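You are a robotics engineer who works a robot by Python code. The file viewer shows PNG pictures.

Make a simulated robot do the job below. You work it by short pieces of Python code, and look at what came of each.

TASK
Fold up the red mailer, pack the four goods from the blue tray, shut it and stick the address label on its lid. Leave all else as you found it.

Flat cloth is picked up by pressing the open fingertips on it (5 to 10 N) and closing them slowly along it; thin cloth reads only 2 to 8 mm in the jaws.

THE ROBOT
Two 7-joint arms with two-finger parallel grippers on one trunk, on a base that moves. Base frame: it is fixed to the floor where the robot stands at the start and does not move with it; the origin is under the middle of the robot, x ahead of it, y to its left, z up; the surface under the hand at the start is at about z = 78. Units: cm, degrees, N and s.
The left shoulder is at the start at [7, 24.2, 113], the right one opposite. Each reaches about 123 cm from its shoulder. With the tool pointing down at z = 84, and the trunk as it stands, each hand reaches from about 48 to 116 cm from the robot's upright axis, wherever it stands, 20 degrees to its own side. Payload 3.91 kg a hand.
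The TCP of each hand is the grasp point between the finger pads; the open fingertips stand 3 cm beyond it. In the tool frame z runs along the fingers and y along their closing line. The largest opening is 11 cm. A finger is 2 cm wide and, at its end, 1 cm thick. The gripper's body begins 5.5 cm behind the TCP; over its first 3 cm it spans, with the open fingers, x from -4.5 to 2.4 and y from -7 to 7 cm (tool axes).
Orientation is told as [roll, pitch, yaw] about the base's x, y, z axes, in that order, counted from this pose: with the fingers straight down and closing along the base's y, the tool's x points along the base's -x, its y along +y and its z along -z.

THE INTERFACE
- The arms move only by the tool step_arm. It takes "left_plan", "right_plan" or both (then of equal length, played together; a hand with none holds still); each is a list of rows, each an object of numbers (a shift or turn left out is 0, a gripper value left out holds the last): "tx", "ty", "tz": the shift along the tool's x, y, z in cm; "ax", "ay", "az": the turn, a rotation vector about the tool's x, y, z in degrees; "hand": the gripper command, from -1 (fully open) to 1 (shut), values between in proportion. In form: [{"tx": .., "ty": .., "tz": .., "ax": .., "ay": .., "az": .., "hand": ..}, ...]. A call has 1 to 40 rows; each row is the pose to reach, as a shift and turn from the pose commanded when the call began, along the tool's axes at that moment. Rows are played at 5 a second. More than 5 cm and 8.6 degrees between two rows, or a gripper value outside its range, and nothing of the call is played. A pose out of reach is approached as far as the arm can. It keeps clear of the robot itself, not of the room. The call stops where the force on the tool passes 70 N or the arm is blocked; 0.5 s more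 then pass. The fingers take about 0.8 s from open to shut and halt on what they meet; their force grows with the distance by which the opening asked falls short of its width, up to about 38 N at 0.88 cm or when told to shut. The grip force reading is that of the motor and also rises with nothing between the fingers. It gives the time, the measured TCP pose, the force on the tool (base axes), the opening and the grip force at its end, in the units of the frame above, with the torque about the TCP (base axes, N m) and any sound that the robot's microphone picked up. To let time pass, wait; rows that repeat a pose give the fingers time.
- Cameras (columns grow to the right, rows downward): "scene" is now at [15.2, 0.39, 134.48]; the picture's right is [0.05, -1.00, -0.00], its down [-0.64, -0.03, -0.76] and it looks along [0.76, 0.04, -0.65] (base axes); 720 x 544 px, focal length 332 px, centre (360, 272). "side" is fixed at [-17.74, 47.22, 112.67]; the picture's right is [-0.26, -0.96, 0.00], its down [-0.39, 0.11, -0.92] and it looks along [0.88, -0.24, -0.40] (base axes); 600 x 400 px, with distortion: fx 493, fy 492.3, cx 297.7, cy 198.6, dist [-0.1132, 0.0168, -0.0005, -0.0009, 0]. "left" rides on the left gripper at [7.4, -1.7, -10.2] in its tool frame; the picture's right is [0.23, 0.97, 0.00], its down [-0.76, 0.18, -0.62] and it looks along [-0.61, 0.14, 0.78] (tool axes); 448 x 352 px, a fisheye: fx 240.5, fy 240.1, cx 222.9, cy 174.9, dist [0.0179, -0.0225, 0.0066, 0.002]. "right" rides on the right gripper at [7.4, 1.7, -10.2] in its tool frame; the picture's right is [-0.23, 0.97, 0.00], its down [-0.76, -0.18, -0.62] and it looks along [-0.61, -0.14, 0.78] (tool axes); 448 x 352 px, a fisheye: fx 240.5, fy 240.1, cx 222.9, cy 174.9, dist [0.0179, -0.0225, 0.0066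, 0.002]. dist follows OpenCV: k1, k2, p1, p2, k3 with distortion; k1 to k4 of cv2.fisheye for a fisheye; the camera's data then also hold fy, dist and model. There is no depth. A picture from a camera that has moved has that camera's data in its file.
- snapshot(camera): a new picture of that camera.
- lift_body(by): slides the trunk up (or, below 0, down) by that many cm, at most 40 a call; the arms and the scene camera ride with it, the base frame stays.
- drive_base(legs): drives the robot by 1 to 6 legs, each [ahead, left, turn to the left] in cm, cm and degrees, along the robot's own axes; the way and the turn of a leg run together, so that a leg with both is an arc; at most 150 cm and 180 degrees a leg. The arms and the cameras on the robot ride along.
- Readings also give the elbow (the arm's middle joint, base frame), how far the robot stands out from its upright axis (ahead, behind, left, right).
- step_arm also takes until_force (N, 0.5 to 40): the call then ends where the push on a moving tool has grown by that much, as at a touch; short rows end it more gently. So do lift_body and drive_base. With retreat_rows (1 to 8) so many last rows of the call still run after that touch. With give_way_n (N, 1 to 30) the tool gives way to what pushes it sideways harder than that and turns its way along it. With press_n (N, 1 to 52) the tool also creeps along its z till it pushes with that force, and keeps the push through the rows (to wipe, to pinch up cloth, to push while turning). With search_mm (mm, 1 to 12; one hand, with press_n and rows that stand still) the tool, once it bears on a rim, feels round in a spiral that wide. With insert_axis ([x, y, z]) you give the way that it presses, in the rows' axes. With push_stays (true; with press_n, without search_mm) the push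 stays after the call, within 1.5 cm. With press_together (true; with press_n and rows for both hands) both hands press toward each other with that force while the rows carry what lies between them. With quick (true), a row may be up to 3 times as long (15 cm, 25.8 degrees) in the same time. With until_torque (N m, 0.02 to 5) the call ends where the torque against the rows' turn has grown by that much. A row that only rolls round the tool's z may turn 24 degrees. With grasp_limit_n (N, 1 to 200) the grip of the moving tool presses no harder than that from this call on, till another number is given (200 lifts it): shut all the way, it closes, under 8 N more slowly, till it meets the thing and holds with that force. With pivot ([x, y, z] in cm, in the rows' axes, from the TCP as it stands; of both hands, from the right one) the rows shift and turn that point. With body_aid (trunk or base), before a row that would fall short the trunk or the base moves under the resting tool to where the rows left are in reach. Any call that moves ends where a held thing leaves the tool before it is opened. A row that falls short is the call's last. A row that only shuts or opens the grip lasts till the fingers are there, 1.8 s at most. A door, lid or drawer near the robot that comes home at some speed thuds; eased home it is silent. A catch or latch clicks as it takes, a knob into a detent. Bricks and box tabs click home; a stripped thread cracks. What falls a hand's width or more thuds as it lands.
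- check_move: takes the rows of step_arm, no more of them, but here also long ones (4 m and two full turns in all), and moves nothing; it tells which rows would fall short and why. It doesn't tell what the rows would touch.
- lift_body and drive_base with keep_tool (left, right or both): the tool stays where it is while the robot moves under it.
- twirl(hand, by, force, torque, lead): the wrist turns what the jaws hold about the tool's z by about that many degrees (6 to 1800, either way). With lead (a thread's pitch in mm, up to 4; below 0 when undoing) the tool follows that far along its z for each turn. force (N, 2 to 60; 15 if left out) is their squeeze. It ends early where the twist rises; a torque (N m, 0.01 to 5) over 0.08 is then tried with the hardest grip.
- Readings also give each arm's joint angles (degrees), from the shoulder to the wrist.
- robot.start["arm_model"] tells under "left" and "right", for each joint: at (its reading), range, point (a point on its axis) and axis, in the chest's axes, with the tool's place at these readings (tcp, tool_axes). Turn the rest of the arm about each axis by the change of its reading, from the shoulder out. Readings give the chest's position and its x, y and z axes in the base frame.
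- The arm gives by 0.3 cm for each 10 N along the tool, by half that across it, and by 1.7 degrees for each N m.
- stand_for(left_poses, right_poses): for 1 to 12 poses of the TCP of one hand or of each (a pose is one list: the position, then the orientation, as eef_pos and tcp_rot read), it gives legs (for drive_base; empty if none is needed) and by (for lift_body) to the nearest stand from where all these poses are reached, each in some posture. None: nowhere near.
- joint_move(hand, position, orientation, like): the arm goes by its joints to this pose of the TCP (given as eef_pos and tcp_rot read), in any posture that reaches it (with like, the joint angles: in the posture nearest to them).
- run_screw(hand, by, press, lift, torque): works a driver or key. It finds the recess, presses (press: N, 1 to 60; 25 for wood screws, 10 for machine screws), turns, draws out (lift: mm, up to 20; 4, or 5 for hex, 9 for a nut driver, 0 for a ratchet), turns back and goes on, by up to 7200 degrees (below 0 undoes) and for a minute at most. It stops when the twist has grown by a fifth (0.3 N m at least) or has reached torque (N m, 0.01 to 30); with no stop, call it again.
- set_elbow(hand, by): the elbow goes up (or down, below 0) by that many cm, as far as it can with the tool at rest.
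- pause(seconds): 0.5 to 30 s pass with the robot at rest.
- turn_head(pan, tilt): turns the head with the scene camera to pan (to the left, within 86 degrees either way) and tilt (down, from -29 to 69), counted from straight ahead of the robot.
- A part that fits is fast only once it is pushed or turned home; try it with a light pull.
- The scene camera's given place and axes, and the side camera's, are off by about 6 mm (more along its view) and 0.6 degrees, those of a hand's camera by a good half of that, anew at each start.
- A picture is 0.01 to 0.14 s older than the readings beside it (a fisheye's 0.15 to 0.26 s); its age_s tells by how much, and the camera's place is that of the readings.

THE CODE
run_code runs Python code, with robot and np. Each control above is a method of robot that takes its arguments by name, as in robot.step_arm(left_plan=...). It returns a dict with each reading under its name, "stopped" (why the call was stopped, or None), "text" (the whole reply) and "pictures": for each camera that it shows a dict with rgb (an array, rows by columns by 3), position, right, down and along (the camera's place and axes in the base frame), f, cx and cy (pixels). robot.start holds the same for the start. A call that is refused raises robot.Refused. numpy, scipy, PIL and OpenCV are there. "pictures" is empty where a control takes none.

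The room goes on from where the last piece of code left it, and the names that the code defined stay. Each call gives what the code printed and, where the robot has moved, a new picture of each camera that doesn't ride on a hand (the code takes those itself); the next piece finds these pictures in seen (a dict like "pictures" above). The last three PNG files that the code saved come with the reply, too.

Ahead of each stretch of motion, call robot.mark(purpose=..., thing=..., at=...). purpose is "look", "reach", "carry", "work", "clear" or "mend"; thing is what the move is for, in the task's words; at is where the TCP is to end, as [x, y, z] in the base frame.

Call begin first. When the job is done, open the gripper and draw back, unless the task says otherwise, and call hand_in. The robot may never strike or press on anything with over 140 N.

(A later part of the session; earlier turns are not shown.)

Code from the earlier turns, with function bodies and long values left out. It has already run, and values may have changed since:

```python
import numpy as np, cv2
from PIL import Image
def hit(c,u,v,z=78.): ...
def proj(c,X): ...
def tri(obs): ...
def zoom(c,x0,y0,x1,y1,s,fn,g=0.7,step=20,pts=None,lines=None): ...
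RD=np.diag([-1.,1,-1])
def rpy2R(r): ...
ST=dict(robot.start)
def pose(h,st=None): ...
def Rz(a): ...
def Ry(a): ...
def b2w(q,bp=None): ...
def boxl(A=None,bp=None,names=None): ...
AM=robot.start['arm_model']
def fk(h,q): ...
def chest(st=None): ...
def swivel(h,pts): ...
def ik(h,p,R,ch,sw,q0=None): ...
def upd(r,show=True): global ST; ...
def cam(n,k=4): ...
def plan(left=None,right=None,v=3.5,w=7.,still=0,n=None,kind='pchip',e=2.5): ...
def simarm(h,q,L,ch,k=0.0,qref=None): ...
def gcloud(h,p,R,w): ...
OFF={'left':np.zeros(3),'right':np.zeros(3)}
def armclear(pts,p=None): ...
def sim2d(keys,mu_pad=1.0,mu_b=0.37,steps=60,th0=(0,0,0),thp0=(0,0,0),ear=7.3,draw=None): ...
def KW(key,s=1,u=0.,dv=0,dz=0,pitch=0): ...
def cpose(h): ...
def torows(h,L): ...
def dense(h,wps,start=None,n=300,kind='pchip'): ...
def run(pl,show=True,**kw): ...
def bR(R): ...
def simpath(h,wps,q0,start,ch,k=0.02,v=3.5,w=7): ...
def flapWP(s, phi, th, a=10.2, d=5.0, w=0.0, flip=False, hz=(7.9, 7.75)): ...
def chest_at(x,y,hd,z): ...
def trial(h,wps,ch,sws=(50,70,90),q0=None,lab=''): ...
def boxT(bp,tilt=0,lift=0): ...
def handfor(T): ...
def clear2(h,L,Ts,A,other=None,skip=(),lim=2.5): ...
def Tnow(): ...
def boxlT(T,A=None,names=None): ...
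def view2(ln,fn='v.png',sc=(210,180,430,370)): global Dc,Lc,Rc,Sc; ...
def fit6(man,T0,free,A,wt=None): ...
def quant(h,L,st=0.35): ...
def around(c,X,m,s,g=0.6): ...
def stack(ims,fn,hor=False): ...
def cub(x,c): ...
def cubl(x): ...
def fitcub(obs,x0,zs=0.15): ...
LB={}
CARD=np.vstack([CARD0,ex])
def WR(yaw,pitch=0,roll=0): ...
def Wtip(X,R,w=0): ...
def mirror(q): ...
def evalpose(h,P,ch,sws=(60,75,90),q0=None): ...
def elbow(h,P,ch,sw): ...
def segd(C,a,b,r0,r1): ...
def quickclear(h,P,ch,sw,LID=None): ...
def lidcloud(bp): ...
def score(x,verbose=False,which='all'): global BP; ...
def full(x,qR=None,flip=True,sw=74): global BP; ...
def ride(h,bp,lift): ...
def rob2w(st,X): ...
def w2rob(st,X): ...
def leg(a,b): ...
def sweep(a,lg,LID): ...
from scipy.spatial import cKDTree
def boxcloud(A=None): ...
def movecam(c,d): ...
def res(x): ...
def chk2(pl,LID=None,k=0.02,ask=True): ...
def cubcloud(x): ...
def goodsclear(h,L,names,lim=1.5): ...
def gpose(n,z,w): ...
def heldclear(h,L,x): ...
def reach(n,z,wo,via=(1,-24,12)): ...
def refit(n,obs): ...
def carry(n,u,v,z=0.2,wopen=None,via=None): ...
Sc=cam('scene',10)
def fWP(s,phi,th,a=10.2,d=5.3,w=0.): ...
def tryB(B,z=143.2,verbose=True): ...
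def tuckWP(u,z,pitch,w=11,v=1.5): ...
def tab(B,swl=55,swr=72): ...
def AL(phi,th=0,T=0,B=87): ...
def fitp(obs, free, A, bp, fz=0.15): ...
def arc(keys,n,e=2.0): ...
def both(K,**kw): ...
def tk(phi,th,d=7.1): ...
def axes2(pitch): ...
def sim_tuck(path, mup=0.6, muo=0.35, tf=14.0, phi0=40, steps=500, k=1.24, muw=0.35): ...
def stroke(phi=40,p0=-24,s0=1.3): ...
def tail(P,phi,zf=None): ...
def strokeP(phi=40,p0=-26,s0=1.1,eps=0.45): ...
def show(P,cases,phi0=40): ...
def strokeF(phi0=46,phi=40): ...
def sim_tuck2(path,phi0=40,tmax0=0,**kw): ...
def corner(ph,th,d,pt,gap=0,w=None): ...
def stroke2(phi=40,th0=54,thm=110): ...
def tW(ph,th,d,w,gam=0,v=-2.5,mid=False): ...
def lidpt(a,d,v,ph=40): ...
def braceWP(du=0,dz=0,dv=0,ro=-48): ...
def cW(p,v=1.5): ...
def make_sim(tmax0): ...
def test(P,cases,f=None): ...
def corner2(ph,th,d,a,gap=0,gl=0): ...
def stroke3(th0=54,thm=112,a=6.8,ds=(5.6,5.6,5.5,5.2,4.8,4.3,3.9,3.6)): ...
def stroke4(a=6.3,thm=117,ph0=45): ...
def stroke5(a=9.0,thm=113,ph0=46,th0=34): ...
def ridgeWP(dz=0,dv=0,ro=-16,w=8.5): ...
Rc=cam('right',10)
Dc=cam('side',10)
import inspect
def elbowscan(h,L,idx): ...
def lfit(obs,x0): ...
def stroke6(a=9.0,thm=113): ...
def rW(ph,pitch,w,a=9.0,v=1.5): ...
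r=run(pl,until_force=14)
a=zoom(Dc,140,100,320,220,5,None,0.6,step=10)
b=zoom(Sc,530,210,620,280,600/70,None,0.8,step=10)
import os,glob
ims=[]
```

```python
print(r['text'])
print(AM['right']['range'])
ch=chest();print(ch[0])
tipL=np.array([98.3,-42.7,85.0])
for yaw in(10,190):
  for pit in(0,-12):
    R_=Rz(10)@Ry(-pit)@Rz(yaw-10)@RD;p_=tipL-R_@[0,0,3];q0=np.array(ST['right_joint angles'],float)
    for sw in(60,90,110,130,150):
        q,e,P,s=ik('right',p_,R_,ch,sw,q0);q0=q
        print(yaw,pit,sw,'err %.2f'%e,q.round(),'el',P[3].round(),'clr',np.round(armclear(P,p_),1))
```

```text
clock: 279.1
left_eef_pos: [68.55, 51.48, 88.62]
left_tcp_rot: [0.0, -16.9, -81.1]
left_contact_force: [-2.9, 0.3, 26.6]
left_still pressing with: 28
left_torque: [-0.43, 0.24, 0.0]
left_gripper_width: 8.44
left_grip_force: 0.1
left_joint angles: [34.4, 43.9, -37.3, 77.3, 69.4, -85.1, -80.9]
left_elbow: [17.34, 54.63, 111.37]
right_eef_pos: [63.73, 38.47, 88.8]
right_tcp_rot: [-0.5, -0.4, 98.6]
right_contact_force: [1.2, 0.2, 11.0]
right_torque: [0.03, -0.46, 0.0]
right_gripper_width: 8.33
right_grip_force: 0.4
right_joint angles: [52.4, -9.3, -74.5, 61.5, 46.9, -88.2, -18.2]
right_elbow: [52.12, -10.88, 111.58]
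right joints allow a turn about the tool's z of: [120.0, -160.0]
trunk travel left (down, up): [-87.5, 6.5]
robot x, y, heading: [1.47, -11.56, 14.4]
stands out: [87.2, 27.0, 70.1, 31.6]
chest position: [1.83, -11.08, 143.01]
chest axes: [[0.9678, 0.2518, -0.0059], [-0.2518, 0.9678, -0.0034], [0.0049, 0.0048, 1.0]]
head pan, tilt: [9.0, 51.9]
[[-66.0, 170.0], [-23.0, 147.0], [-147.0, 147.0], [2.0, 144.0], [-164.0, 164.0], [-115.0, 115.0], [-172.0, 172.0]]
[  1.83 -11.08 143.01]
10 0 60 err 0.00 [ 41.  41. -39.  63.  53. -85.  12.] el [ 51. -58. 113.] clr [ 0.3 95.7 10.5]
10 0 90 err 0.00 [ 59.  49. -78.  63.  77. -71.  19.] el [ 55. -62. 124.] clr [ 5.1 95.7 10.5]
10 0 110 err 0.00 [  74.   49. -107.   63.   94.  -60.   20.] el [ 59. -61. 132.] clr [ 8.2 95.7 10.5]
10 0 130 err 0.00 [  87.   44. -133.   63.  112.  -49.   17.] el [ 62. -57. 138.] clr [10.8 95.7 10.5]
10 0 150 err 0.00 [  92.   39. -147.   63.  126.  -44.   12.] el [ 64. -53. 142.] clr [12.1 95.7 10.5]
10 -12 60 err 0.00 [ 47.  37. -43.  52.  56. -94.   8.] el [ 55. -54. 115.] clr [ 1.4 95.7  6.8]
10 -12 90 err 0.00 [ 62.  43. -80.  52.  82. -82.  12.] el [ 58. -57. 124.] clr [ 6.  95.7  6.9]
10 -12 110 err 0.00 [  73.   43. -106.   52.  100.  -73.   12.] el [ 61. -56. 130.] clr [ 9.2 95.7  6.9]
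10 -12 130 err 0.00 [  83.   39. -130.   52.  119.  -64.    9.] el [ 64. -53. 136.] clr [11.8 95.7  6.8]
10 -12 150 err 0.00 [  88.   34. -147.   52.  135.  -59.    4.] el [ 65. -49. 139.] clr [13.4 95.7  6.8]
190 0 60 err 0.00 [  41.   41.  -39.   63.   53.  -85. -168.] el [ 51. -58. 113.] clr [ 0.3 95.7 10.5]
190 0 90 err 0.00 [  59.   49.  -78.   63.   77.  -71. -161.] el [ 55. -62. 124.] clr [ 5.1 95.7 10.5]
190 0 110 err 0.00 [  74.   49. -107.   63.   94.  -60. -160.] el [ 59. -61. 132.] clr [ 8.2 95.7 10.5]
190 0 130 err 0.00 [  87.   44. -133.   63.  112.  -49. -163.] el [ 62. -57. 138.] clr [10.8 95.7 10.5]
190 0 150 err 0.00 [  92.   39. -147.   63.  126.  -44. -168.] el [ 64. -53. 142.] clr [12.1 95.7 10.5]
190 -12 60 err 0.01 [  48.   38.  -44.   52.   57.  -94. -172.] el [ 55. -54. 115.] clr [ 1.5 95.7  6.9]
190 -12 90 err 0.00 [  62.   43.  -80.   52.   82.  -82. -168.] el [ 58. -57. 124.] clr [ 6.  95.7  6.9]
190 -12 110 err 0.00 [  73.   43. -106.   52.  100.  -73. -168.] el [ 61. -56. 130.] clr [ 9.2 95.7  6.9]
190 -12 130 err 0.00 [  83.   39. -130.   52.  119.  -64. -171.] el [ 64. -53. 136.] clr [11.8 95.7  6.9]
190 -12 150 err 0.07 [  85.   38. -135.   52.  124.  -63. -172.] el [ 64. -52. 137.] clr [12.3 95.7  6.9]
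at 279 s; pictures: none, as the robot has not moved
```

```python
R_=WR(10);pL=tipL-R_@[0,0,3]
Rb=WR(8.6);pB=b2w((-4.7,-1.5,7.8))-Rb@[0,0,3]
def evalst(st,z):
    ch=chest_at(*st,z);out=[];q0=np.array([41,41,-39,63,53,-85,12.])
    for sw in(45,60,75,90,110):
        q,e,P,s=ik('right',pL,R_,ch,sw,q0);q0=q;out.append(round(armclear(P,pL)[0],1) if e<0.1 else None)
    ob=[];q0=np.array([52,-9,-74,61,47,-88,-108.])
    for sw in(50,80):
        q,e,P,s=ik('right',pB,Rb,ch,sw,q0);q0=q;ob.append((round(e,1),q.round()[:4].tolist(),round(armclear(P,pB)[0],1)))
    print(st,z,[float(x) if x is not None else None for x in out],ob)
for st in[(1.5,-11.6,14.4),(12,-9,14.4),(12,-20,14.4),(15,-25,25),(18,-30,35),(20,-35,45),(12,5,10),(12,20,0),(12,-14,0)]:
    for z in(143,149): evalst(st,z)
```

```text
(1.5, -11.6, 14.4) 143 [-1.8, 0.2, 2.5, 5.1, 8.2] [(np.float64(0.0), [50.0, -7.0, -72.0, 63.0], np.float64(9.1)), (np.float64(0.0), [65.0, -6.0, -96.0, 63.0], np.float64(10.2))]
(1.5, -11.6, 14.4) 149 [0.3, 2.0, 4.1, 6.2, 8.9] [(np.float64(0.0), [48.0, -9.0, -73.0, 57.0], np.float64(12.8)), (np.float64(0.0), [62.0, -8.0, -98.0, 57.0], np.float64(14.1))]
(12, -9, 14.4) 143 [-3.6, -1.1, 1.9, 5.3, 9.4] [(np.float64(0.0), [46.0, -3.0, -76.0, 79.0], np.float64(-0.4)), (np.float64(0.0), [64.0, -3.0, -99.0, 79.0], np.float64(5.4))]
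(12, -9, 14.4) 149 [-1.7, 0.6, 3.4, 6.4, 10.2] [(np.float64(0.0), [44.0, -4.0, -78.0, 74.0], np.float64(3.2)), (np.float64(0.0), [61.0, -4.0, -102.0, 74.0], np.float64(8.9))]
(12, -20, 14.4) 143 [-3.5, -0.4, 3.1, 6.5, 10.4] [(np.float64(0.0), [50.0, -16.0, -77.0, 60.0], np.float64(4.2)), (np.float64(0.0), [65.0, -16.0, -99.0, 60.0], np.float64(7.8))]
(12, -20, 14.4) 149 [-1.7, 0.9, 4.1, 7.3, 10.9] [(np.float64(0.0), [48.0, -18.0, -79.0, 53.0], np.float64(8.3)), (np.float64(0.0), [61.0, -18.0, -102.0, 53.0], np.float64(11.7))]
(15, -25, 25) 143 [-2.8, 0.8, 4.5, 8.0, 11.8] [(np.float64(17.3), [99.0, -18.0, -147.0, 86.0], np.float64(23.5)), (np.float64(17.3), [99.0, -18.0, -147.0, 86.0], np.float64(23.5))]
(15, -25, 25) 149 [-2.1, 1.5, 5.2, 8.5, 12.2] [(np.float64(17.9), [91.0, -16.0, -147.0, 80.0], np.float64(22.4)), (np.float64(17.9), [91.0, -16.0, -147.0, 80.0], np.float64(22.4))]
(18, -30, 35) 143 [-1.3, 2.3, 6.1, 9.4, 13.1] [(np.float64(17.2), [97.0, -12.0, -147.0, 86.0], np.float64(22.8)), (np.float64(17.2), [97.0, -12.0, -147.0, 86.0], np.float64(22.8))]
(18, -30, 35) 149 [-1.3, 2.6, 6.5, 9.9, 13.4] [(np.float64(17.5), [90.0, -11.0, -147.0, 81.0], np.float64(22.3)), (np.float64(17.5), [90.0, -11.0, -147.0, 81.0], np.float64(22.3))]
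(20, -35, 45) 143 [-0.1, 3.6, 7.3, 10.6, 14.1] [(np.float64(17.2), [96.0, -5.0, -147.0, 86.0], np.float64(22.2)), (np.float64(17.2), [96.0, -5.0, -147.0, 86.0], np.float64(22.2))]
(20, -35, 45) 149 [-0.4, 3.7, 7.6, 10.9, 14.4] [(np.float64(17.3), [90.0, -5.0, -147.0, 80.0], np.float64(22.1)), (np.float64(17.3), [90.0, -5.0, -147.0, 80.0], np.float64(22.1))]
(12, 5, 10) 143 [-2.9, -0.7, 2.0, 4.9, 8.5] [(np.float64(0.0), [42.0, 7.0, -76.0, 94.0], np.float64(-0.8)), (np.float64(0.0), [63.0, 8.0, -100.0, 94.0], np.float64(4.5))]
(12, 5, 10) 149 [-0.9, 1.2, 3.6, 6.0, 9.3] [(np.float64(0.0), [40.0, 7.0, -78.0, 90.0], np.float64(2.7)), (np.float64(0.0), [60.0, 7.0, -102.0, 90.0], np.float64(7.8))]
(12, 20, 0) 143 [-0.8, 0.9, 2.8, 5.0, 7.6] [(np.float64(0.0), [39.0, 13.0, -76.0, 104.0], np.float64(3.9)), (np.float64(0.0), [62.0, 14.0, -101.0, 104.0], np.float64(4.7))]
(12, 20, 0) 149 [1.6, 2.9, 4.5, 6.3, 8.5] [(np.float64(0.0), [37.0, 13.0, -78.0, 99.0], np.float64(7.6)), (np.float64(0.0), [59.0, 13.0, -104.0, 99.0], np.float64(8.3))]
(12, -14, 0) 143 [-2.7, -0.5, 2.3, 5.4, 9.1] [(np.float64(0.0), [48.0, -23.0, -85.0, 61.0], np.float64(6.9)), (np.float64(0.1), [57.0, -23.0, -97.0, 61.0], np.float64(7.0))]
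(12, -14, 0) 149 [-0.8, 1.3, 3.8, 6.5, 9.8] [(np.float64(0.7), [47.0, -23.0, -89.0, 56.0], np.float64(10.2)), (np.float64(0.7), [49.0, -23.0, -93.0, 56.0], np.float64(10.2))]
at 279 s; pictures: none, as the robot has not moved
```

```python
ch=chest();cp,cR=ch;q0=np.array(ST['right_joint angles'],float)
p0,R0=pose('right')
hov=Wtip((97.6,-42.8,94),WR(10),10.2)
up=(p0+[0,0,6],R0,8.3)
qu=simarm('right',q0,[up]*2,ch,0)[-1][0];print(qu.round())
def jl(qa,qb,n=12,show=True):
    m=[]
    for f in np.linspace(0,1,n):
        q=qa+(qb-qa)*f;t,R,P,_=fk('right',q);Pw=P@cR.T+cp;tw=cR@t+cp;Rw=cR@R
        g=gcloud('right',tw,Rw,9);c=armclear(Pw,tw)
        if show: print('  %.2f'%f,'tip',(tw+Rw@[0,0,3]).round(),'tilt %.0f'%np.degrees(np.arccos(-Rw[2,2])),'el',Pw[3].round(),'sw %.0f'%swivel('right',P),'clr',np.round(c,1),'hand-card %.1f'%cKDTree(CARD).query(g)[0].min())
for sw in(120,):
    qh,e,P,s=ik('right',hov[0],hov[1],ch,sw,np.array([80,45,-120,63,103,-55,19.]));print(sw,qh.round(),e)
    jl(qu,qh)
wps=[Wtip((68,33,96),WR(90),8.3),Wtip((86,3,102),WR(55),9),Wtip((95.5,-30,101),WR(20),10.2),hov]
for sw0 in(None,90,110,130):
    qs=qu if sw0 is None else ik('right',up[0],up[1],ch,sw0,qu)[0]
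    for k in(0,0.02):
        Q,m,L,o=simpath('right',wps,qs,up[:2],ch,k,v=4.5)
        print(sw0,k,len(L),qs.round(),'->',Q[-1].round(),'sw',round(swivel('right',fk('right',Q[-1])[2])),m.round(1))
```

```text
[ 55.  -9. -73.  65.  49. -92. -17.]
120 [  91.   50. -126.   72.  103.  -58.   22.] 4.532473577653156e-14
code170:11: RuntimeWarning: invalid value encountered in arccos
  if show: print('  %.2f'%f,'tip',(tw+Rw@[0,0,3]).round(),'tilt %.0f'%np.degrees(np.arccos(-Rw[2,2])),'el',Pw[3].round(),'sw %.0f'%swivel('right',P),'clr',np.round(c,1),'hand-card %.1f'%cKDTree(CARD).query(g)[0].min())
  0.00 tip [64. 38. 92.] tilt nan el [ 53. -11. 114.] sw 53 clr [ 9.3 39.8 30.2] hand-card 39.0
  0.09 tip [69. 33. 90.] tilt 2 el [ 57. -15. 116.] sw 61 clr [ 8.  45.7 26.3] hand-card 33.8
  0.18 tip [74. 27. 89.] tilt 3 el [ 60. -19. 118.] sw 69 clr [ 7.8 52.2 22.4] hand-card 28.4
  0.27 tip [79. 21. 88.] tilt 5 el [ 62. -24. 120.] sw 77 clr [ 7.  59.3 18.8] hand-card 23.0
  0.36 tip [83. 14. 88.] tilt 6 el [ 64. -29. 123.] sw 84 clr [ 7.4 66.9 15.4] hand-card 18.0
  0.45 tip [88.  7. 88.] tilt 6 el [ 65. -33. 126.] sw 91 clr [ 9.  74.9 12.6] hand-card 14.1
  0.55 tip [91. -1. 89.] tilt 6 el [ 66. -38. 129.] sw 97 clr [11.  83.3 10.3] hand-card 12.7
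  0.64 tip [ 94. -10.  89.] tilt 6 el [ 66. -43. 132.] sw 103 clr [12.9 92.   8.8] hand-card 13.4
  0.73 tip [ 96. -18.  91.] tilt 5 el [ 65. -48. 135.] sw 108 clr [14.5 95.7  8.1] hand-card 13.5
  0.82 tip [ 98. -26.  92.] tilt 4 el [ 64. -53. 138.] sw 113 clr [15.7 95.7  8.2] hand-card 13.1
  0.91 tip [ 98. -35.  93.] tilt 2 el [ 62. -58. 140.] sw 117 clr [16.3 95.7  9.3] hand-card 12.1
  1.00 tip [ 98. -43.  94.] tilt nan el [ 59. -62. 142.] sw 120 clr [14.2 95.7 11.2] hand-card 10.6
None 0 23 [ 55.  -9. -73.  65.  49. -92. -17.] -> [ 43.  45. -39.  72.  57. -92.  15.] sw 61 [ 6.8 42.6 11. ]
None 0.02 23 [ 55.  -9. -73.  65.  49. -92. -17.] -> [ 40.  43. -32.  72.  52. -95.  13.] sw 55 [ 5.8 42.6 11. ]
90 0 23 [  74.   -8. -102.   65.   79.  -74.   -8.] -> [ 74.  54. -96.  72.  87. -69.  23.] sw 100 [13.7 42.6 11. ]
90 0.02 23 [  74.   -8. -102.   65.   79.  -74.   -8.] -> [ 58.  53. -68.  72.  74. -80.  21.] sw 83 [10.7 42.6 11. ]
110 0 23 [  84.  -11. -117.   65.   95.  -63.   -8.] -> [  91.   50. -125.   72.  103.  -58.   22.] sw 120 [14.2 42.6 11. ]
110 0.02 23 [  84.  -11. -117.   65.   95.  -63.   -8.] -> [ 69.  54. -87.  72.  83. -73.  23.] sw 95 [12.8 42.6 11. ]
130 0 23 [  92.  -17. -132.   65.  114.  -52.  -11.] -> [ 102.   41. -152.   72.  125.  -46.   15.] sw 142 [14.2 42.6 11. ]
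130 0.02 23 [  92.  -17. -132.   65.  114.  -52.  -11.] -> [  80.   53. -106.   72.   93.  -65.   23.] sw 107 [14.2 42.6 11. ]
at 279 s; pictures: none, as the robot has not moved
```

```python
W=[(p0+[0.2,-0.1,3],R0,8.33),Wtip((66,35.5,97),WR(94),10.3)]
pl=plan(right=W,v=3.0);pl['right']=quant('right',pl['right'])
chk2(pl,boxcloud(AL(0,90,90,88)))
robot.mark(purpose='clear',thing='lid of the red mailer',at=[round(float(a),1) for a in pl['right'][-1][0]])
r=run(pl)
view2([],'v.png',)
a=zoom(Dc,140,100,320,220,6,'v2.png',0.6,step=10)
```

```text
{'right': 7} every row is in reach
   right arm card/leftwall/backwall/box [ 8.4 39.9 28.5 18.1] q [ 55.  -6. -67.  70.  48. -99. -14.] sw 50.0
t 280.9 stopped: None
  left tip(b) [ 1.79 12.6   7.5 ] rpy [ -0.1 -17.  -81.1] F(b) [-3.54  0.03 27.  ] T [-0.41  0.3  -0.06] w 8.44 gf 0.1 
     el [17.08, 54.46, 111.25] q [34.3, 44.0, -37.2, 77.5, 69.5, -85.2, -80.8]
  right tip(b) [-3.11 -1.65 18.06] rpy [ 0.6  0.1 94. ] F(b) [ 0.67  0.4  -0.1 ] T [ 0.01 -0.    0.01] w 10.29 gf 0.1 
     el [55.74, -13.81, 114.53] q [56.4, -5.4, -69.7, 70.9, 50.7, -97.9, -12.0]
  >> right joints allow a turn about the tool's z of: [140.0, -160.0]
   right err(b) [ 0.05  0.31 -0.69] swivel 53 clear [ 8.06 42.92 28.61] chest z 143.03
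at 281 s; pictures: scene, side, v.png, v2.png
```

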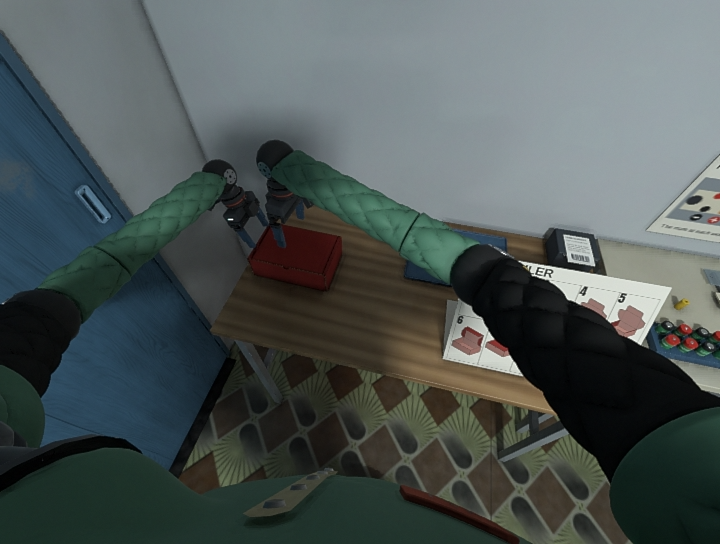

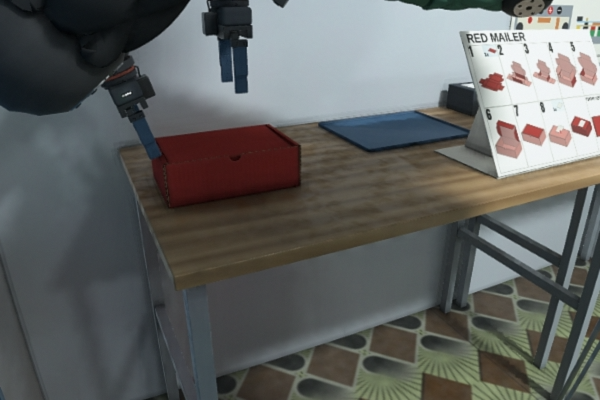

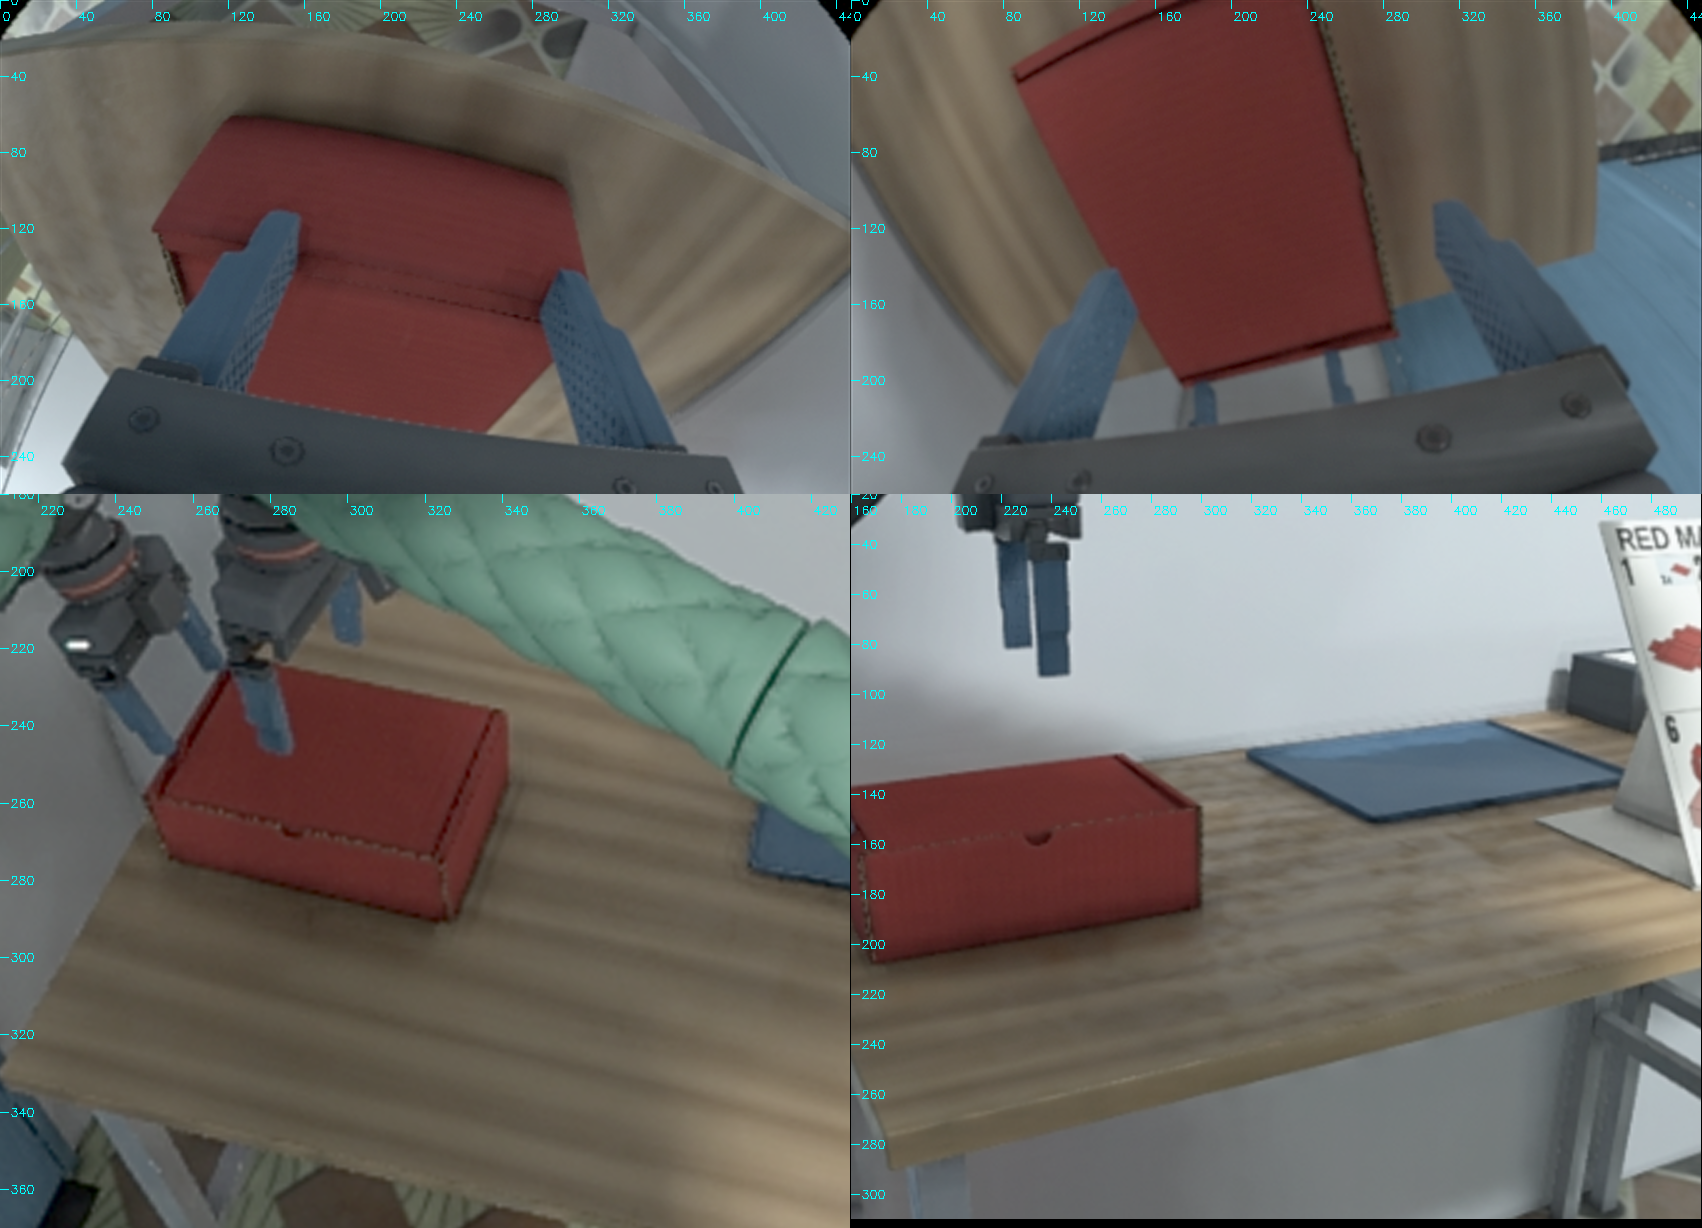

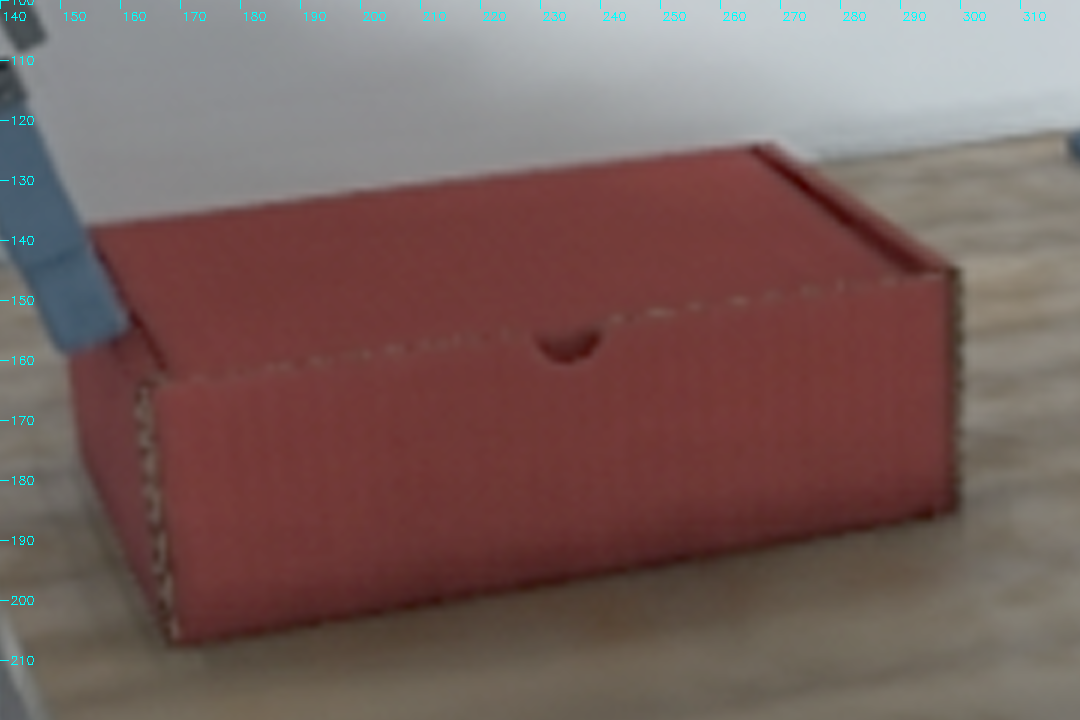

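```python
Rbox=Rc;Sbox=Sc
ch=chest();cp,cR=ch;qu=np.array(ST['right_joint angles'],float)
hov=Wtip((97.4,-42.8,94),WR(10),10.3)
qh,e,P,s=ik('right',hov[0],hov[1],ch,118,np.array([91,50,-126,72,103,-58,22.]));print(qh.round(1),e)
jl(qu,qh)
print(np.abs(rpy2R([0,0,10])-hov[1]).max())
zoom(Rc,60,0,320,220,4,'v.png',0.6,step=10,lines=boxl(AL(-1,90,90,88),names=['lid','gl','gr','F']));
```

```text
[  89.8   51.4 -123.    72.3  101.4  -58.7   22.3] 1.6210677028597726e-11
  0.00 tip [66. 36. 97.] tilt nan el [ 56. -13. 115.] sw 53 clr [ 8.1 43.  28.9] hand-card 36.4
  0.09 tip [70. 31. 95.] tilt 2 el [ 59. -17. 117.] sw 60 clr [ 7.7 48.3 25.5] hand-card 31.5
  0.18 tip [75. 25. 93.] tilt 3 el [ 61. -22. 119.] sw 68 clr [ 8.4 54.3 22. ] hand-card 26.5
  0.27 tip [79. 19. 92.] tilt 4 el [ 63. -26. 121.] sw 75 clr [ 8.5 61.  18.7] hand-card 21.5
  0.36 tip [83. 13. 91.] tilt 5 el [ 65. -31. 124.] sw 82 clr [ 9.2 68.2 15.6] hand-card 16.7
  0.45 tip [87.  6. 91.] tilt 6 el [ 65. -35. 127.] sw 89 clr [10.7 75.8 13. ] hand-card 13.1
  0.55 tip [90. -2. 91.] tilt 6 el [ 66. -40. 130.] sw 95 clr [12.3 83.9 10.9] hand-card 12.0
  0.64 tip [ 93. -10.  91.] tilt 6 el [ 66. -45. 132.] sw 101 clr [13.7 92.4  9.4] hand-card 12.7
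  0.73 tip [ 95. -18.  92.] tilt 5 el [ 65. -49. 135.] sw 106 clr [14.9 95.6  8.7] hand-card 12.9
  0.82 tip [ 97. -26.  93.] tilt 4 el [ 63. -54. 137.] sw 110 clr [15.8 95.6  8.7] hand-card 12.6
  0.91 tip [ 98. -35.  93.] tilt 2 el [ 62. -58. 139.] sw 115 clr [15.9 95.6  9.6] hand-card 11.7
  1.00 tip [ 97. -43.  94.] tilt nan el [ 59. -63. 141.] sw 118 clr [14.  95.6 11.4] hand-card 10.4
0.0
at 281 s; pictures: v.png
```

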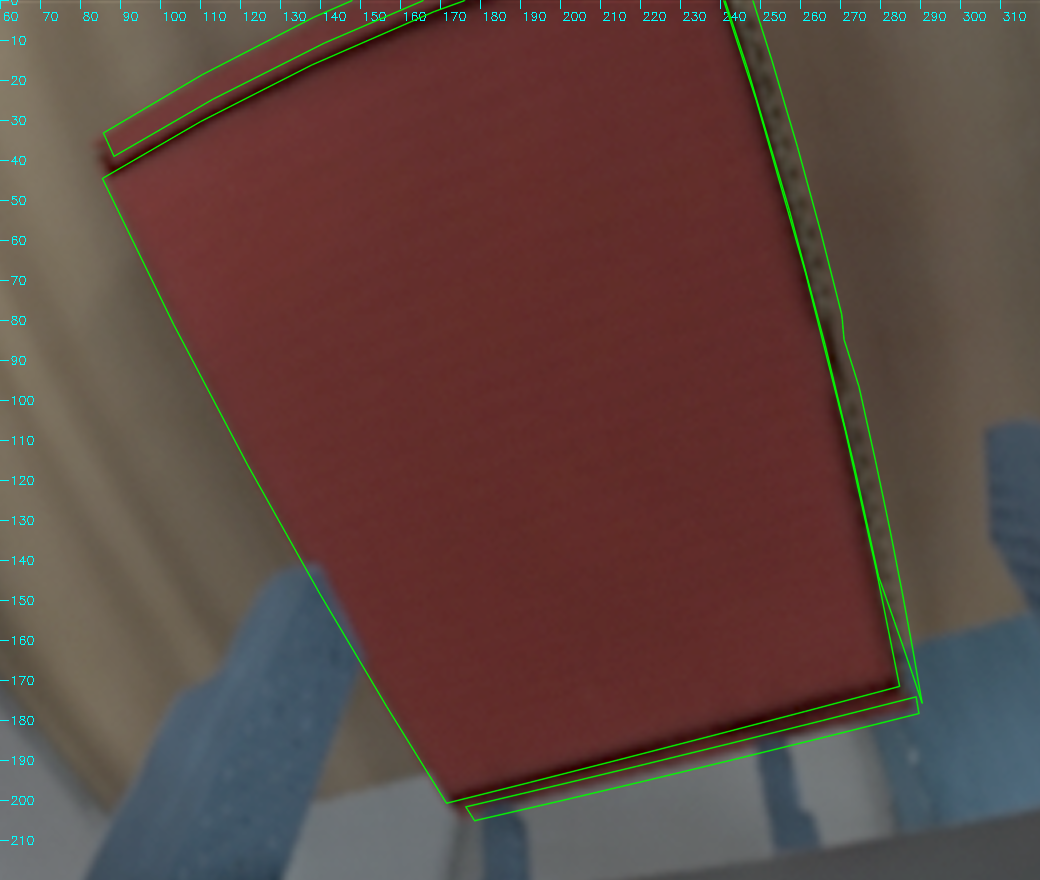

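```python
robot.mark(purpose='reach',thing='address label',at=[round(float(a),1) for a in hov[0]])
r=robot.joint_move(hand='right',position=[round(float(a),2) for a in hov[0]],orientation=[0,0,10],like=[round(float(a),1) for a in qh]);upd(r)
OFF['right']=np.zeros(3)
def st_(h='right'):
    t,R,pts,_=fk(h,ST[h+'_joint angles']);cp,cR=chest();print('tip',(pose(h)[0]+pose(h)[1]@[0,0,3]).round(2),'swivel %.0f'%swivel(h,pts),'clear',np.round(armclear(pts@cR.T+cp,pose(h)[0]),1),'chest z',cp[2])
st_()
Rc=cam('right');Sc=cam('scene');Dc=cam('side');Rh=Rc
zoom(Rc,60,20,400,260,4.5,'v.png',0.8,step=10,pts=np.array([LB[k] for k in('BL','BR','FR','FL')]));
```

```text
t 286.1 stopped: None
  left tip(b) [ 1.74 12.7   7.47] rpy [  0.  -16.8 -81.1] F(b) [-5.36  1.32 29.  ] T [-0.35  0.31 -0.04] w 8.44 gf 0.1 
     el [17.14, 54.51, 111.58] q [34.2, 44.0, -37.2, 76.9, 69.6, -84.9, -81.4]
  right tip(b) [ 16.2  -83.95  15.77] rpy [0.  0.  9.9] F(b) [-0.46  0.98  0.2 ] T [ 0.01 -0.03  0.01] w 10.29 gf 0.2 
     el [58.06, -64.68, 140.33] q [88.0, 53.2, -117.8, 74.5, 97.1, -61.1, 24.6]
tip [ 97.37 -42.68  94.02] swivel 114 clear [13.7 96.4 11.7] chest z 143.02
at 286 s; pictures: scene, side, v.png
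```

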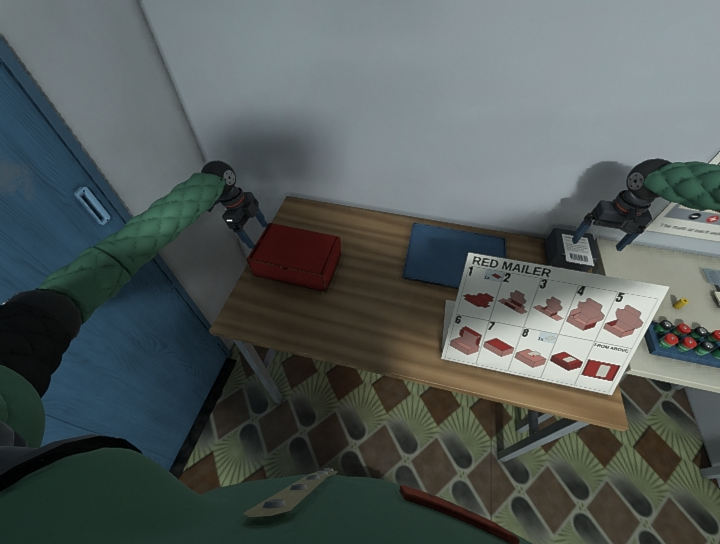

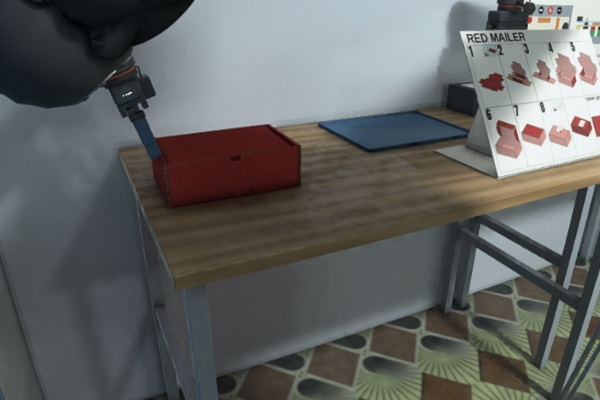

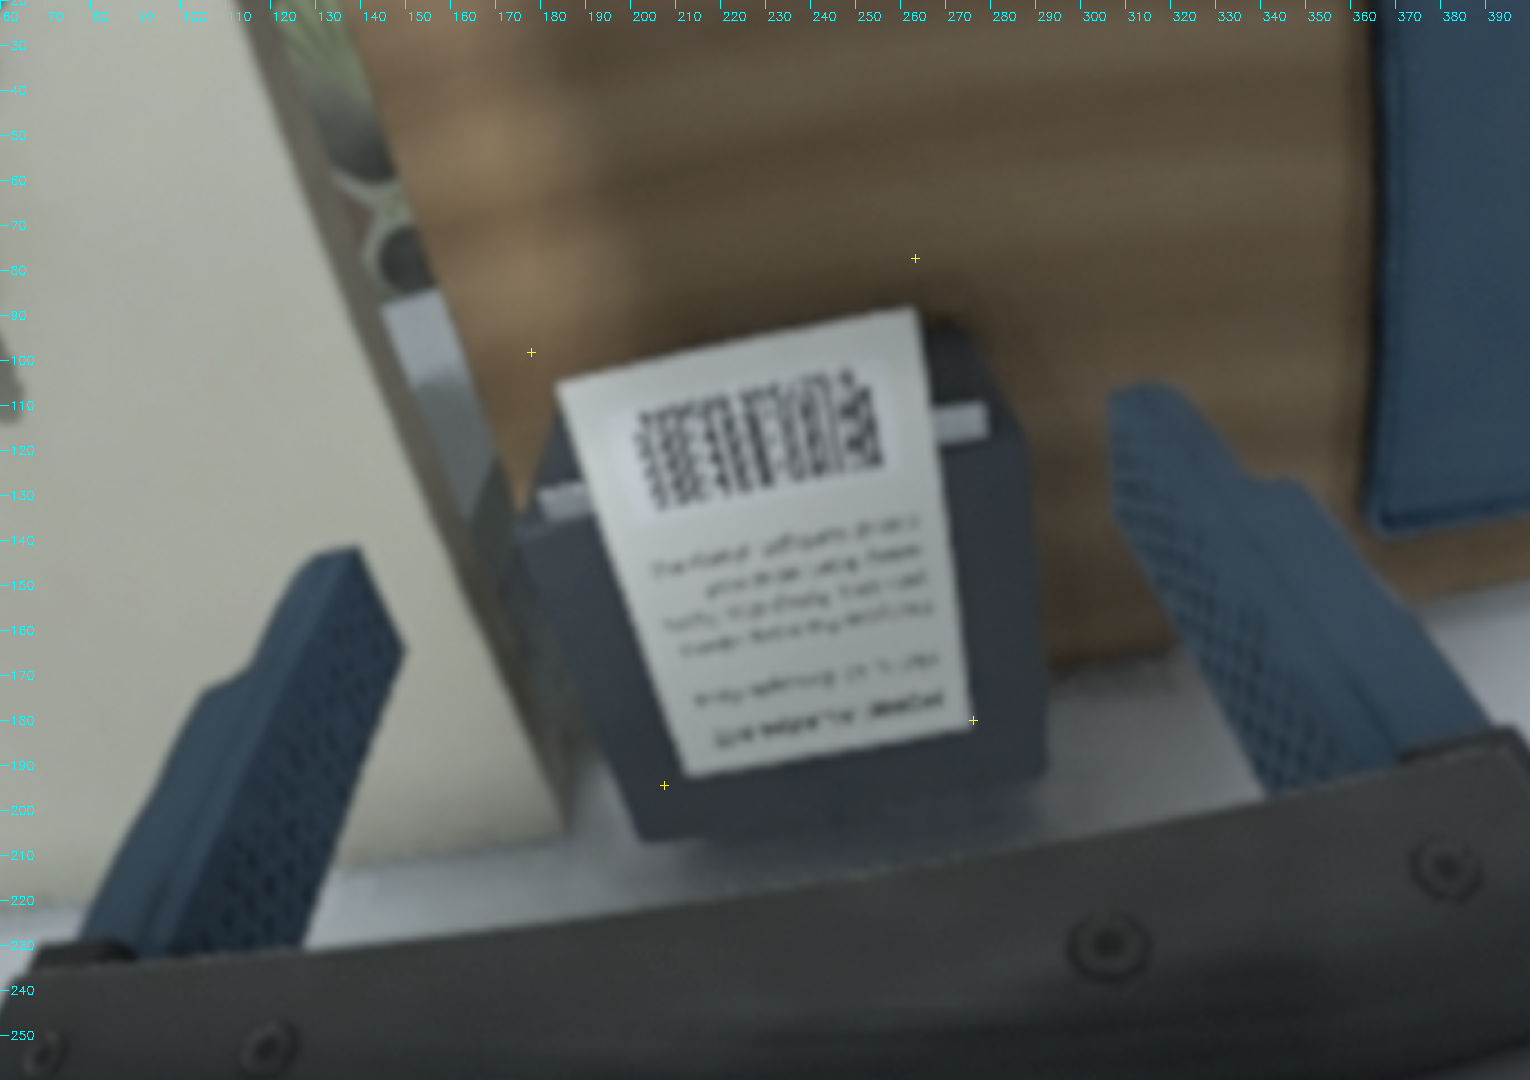

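```python
pr={'FR':(183.5,105),'FL':(263.3,88.3),'BL':(275.8,181.3),'BR':(212.5,192.7)}
ps={'BL':(562.3,234),'BR':(587.8,237.8),'FR':(594.5,266.3),'FL':(566.8,262)}
for k in pr: print(k,*tri([(Rh,*pr[k]),(Sbox,*ps[k])]))
for z in(84.5,85,85.5,86):
    Q={k:hit(Rh,*pr[k],z) for k in pr}
    print(z,'front w',np.linalg.norm(Q['FR']-Q['FL']).round(2),'back w',np.linalg.norm(Q['BR']-Q['BL']).round(2),'len',np.linalg.norm(Q['FR']-Q['BR']).round(2),np.linalg.norm(Q['FL']-Q['BL']).round(2),'front mid',((Q['FR']+Q['FL'])/2).round(2),'yaw',np.degrees(np.arctan2(*((Q['BR']+Q['BL']-Q['FR']-Q['FL'])[1::-1]))).round(1),np.degrees(np.arctan2(*((Q['FL']-Q['FR'])[1::-1]))).round(1))
    print('    bar',[hit(Rh,*x,z-0.2).round(2) for x in[(179.5,128.5),(278.5,109),(279.5,116.5)]],'blk',[hit(Rh,*x,z-0.1).round(2) for x in[(175,138.5),(288,118),(292.5,192),(203,207)]])
print('block bottom FL',hit(Rh,274,93,77.95))
ims=[zoom(Dc,430,60,490,130,9,None,0.7,step=10),zoom(Sc,530,190,660,280,7,None,0.8,step=10,pts=np.array([pose('right')[0]+pose('right')[1]@[x,y,3] for x in(-1,1) for y in(-5.15,5.15)]))]
stack(ims,'v.png',True);
```

```text
FR [ 98.83 -46.74  84.81] [array([-2. , -0.6]), array([-0.7, -0.4])]
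FL [ 97.46 -39.09  84.74] [array([-2.1, -1.7]), array([-0.5, -0.7])]
BL [108.58 -37.11  85.26] [array([-0.3, -0.6]), array([-0. , -0.2])]
BR [109.9  -44.61  85.37] [array([-0.2, -0.3]), array([-0. , -0.1])]
84.5 front w 7.87 back w 7.94 len 11.87 11.78 front mid [ 98.37 -42.73  84.5 ] yaw 9.5 99.6
    bar [array([101.71, -47.43,  84.3 ]), array([100.  , -37.22,  84.3 ]), array([100.84, -37.06,  84.3 ])] blk [array([102.81, -48.08,  84.4 ]), array([100.97, -36.18,  84.4 ]), array([111.36, -34.47,  84.4 ]), array([113.36, -46.18,  84.4 ])]
85 front w 7.7 back w 7.76 len 11.6 11.51 front mid [ 98.19 -42.72  85.  ] yaw 9.5 99.6
    bar [array([101.45, -47.32,  84.8 ]), array([ 99.78, -37.33,  84.8 ]), array([100.61, -37.18,  84.8 ])] blk [array([102.54, -47.95,  84.9 ]), array([100.74, -36.31,  84.9 ]), array([110.89, -34.65,  84.9 ]), array([112.84, -46.09,  84.9 ])]
85.5 front w 7.52 back w 7.58 len 11.33 11.24 front mid [ 98.01 -42.71  85.5 ] yaw 9.5 99.6
    bar [array([101.2, -47.2,  85.3]), array([ 99.57, -37.45,  85.3 ]), array([100.37, -37.3 ,  85.3 ])] blk [array([102.26, -47.82,  85.4 ]), array([100.5 , -36.45,  85.4 ]), array([110.41, -34.82,  85.4 ]), array([112.33, -46.  ,  85.4 ])]
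86 front w 7.34 back w 7.4 len 11.06 10.98 front mid [ 97.84 -42.7   86.  ] yaw 9.5 99.6
    bar [array([100.95, -47.08,  85.8 ]), array([ 99.36, -37.56,  85.8 ]), array([100.14, -37.42,  85.8 ])] blk [array([101.98, -47.69,  85.9 ]), array([100.26, -36.59,  85.9 ]), array([109.94, -35.  ,  85.9 ]), array([111.81, -45.91,  85.9 ])]
block bottom FL [100.5  -36.46  77.95]
at 286 s; pictures: v.png
```

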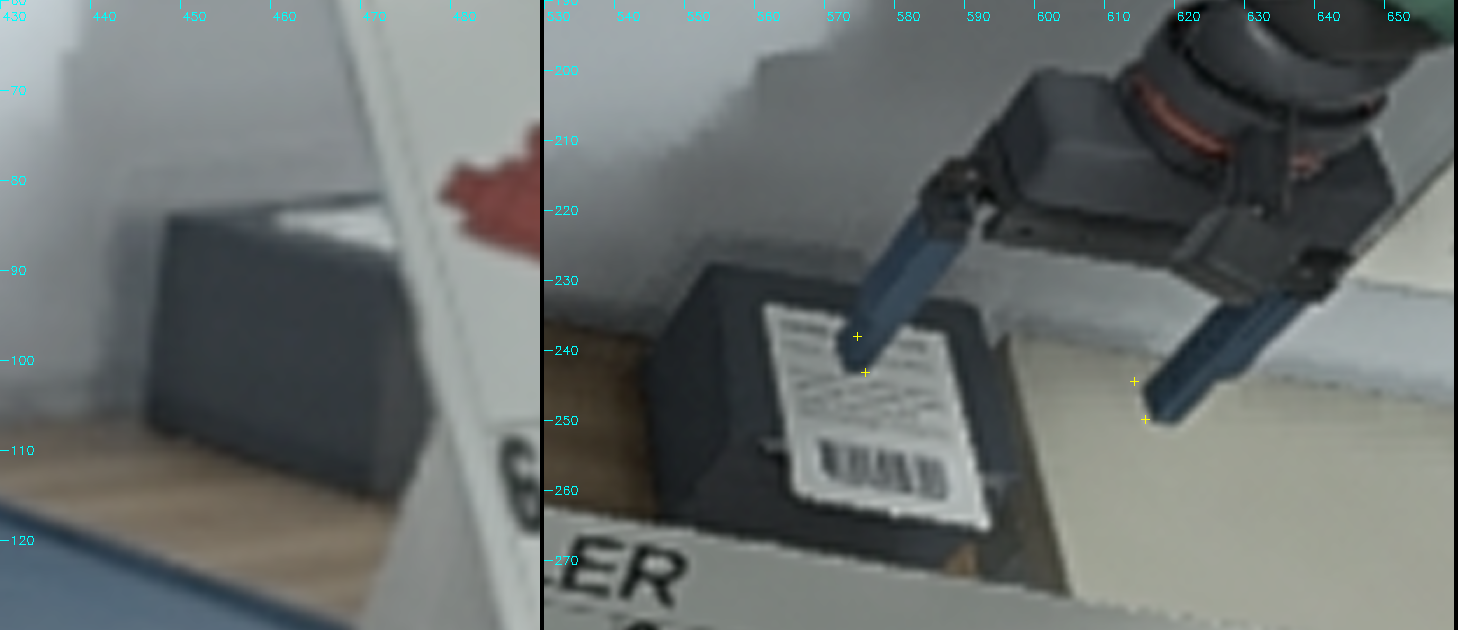

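```python
la=np.array([np.cos(np.radians(9.5)),np.sin(np.radians(9.5)),0]);LF=np.array([98.08,-42.71,85.3])
g=LF+0.8*la+[0,0,-0.7]
W=[Wtip(g+[-0.25,-0.03,4],WR(9.5),9.6),Wtip(g,WR(9.5),9.4)]
pl=plan(right=W,v=2.0);pl['right']=quant('right',pl['right'])
chk2(pl,boxcloud(AL(0,90,90,88)))
robot.mark(purpose='reach',thing='address label',at=[round(float(a),1) for a in pl['right'][-1][0]])
r=run(pl,until_force=4);st_()
Rc=cam('right');Sc=cam('scene');Rg=Rc
LQ=np.array([LF+a*la+b*np.array([-la[1],la[0],0]) for a,b in[(0,3.8),(0,-3.8),(11.4,-3.8),(11.4,3.8),(0,3.8)]])
stack([zoom(Rc,100,70,350,240,4.5,None,0.8,step=10,lines=[LQ]),zoom(Sc,540,210,630,280,7,None,0.8,step=10)],'v.png',True);
```

```text
{'right': 8} every row is in reach
   right arm card/leftwall/backwall/box [ 7.8 96.4  9.9 71.3] q [  72.   48. -103.   62.   92.  -61.   20.] sw 108.0
t 290.7 stopped: None
  left tip(b) [ 1.76 12.69  7.47] rpy [  0.  -16.8 -81.1] F(b) [-3.97  1.81 29.1 ] T [-0.41  0.32 -0.04] w 8.44 gf 0.0 
     el [17.27, 54.71, 111.04] q [34.2, 44.0, -37.1, 77.0, 69.6, -85.0, -81.4]
  right tip(b) [ 17.7  -83.98   6.2 ] rpy [0.2 0.1 9.4] F(b) [ 0.98 -0.86  0.3 ] T [-0.02  0.01 -0.02] w 9.43 gf 0.0 
     el [60.29, -60.55, 134.81] q [80.1, 47.6, -117.5, 64.4, 99.9, -55.6, 20.5]
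  >> right joints allow a turn about the tool's z of: [160.0, -190.0]
   right err(b) [ 0.01  0.08 -0.15] swivel 118 clear [ 9.57 96.39 10.18] chest z 142.97
tip [ 98.86 -42.49  84.45] swivel 118 clear [ 9.6 96.4 10.2] chest z 142.97
at 291 s; pictures: scene, side, v.png
```

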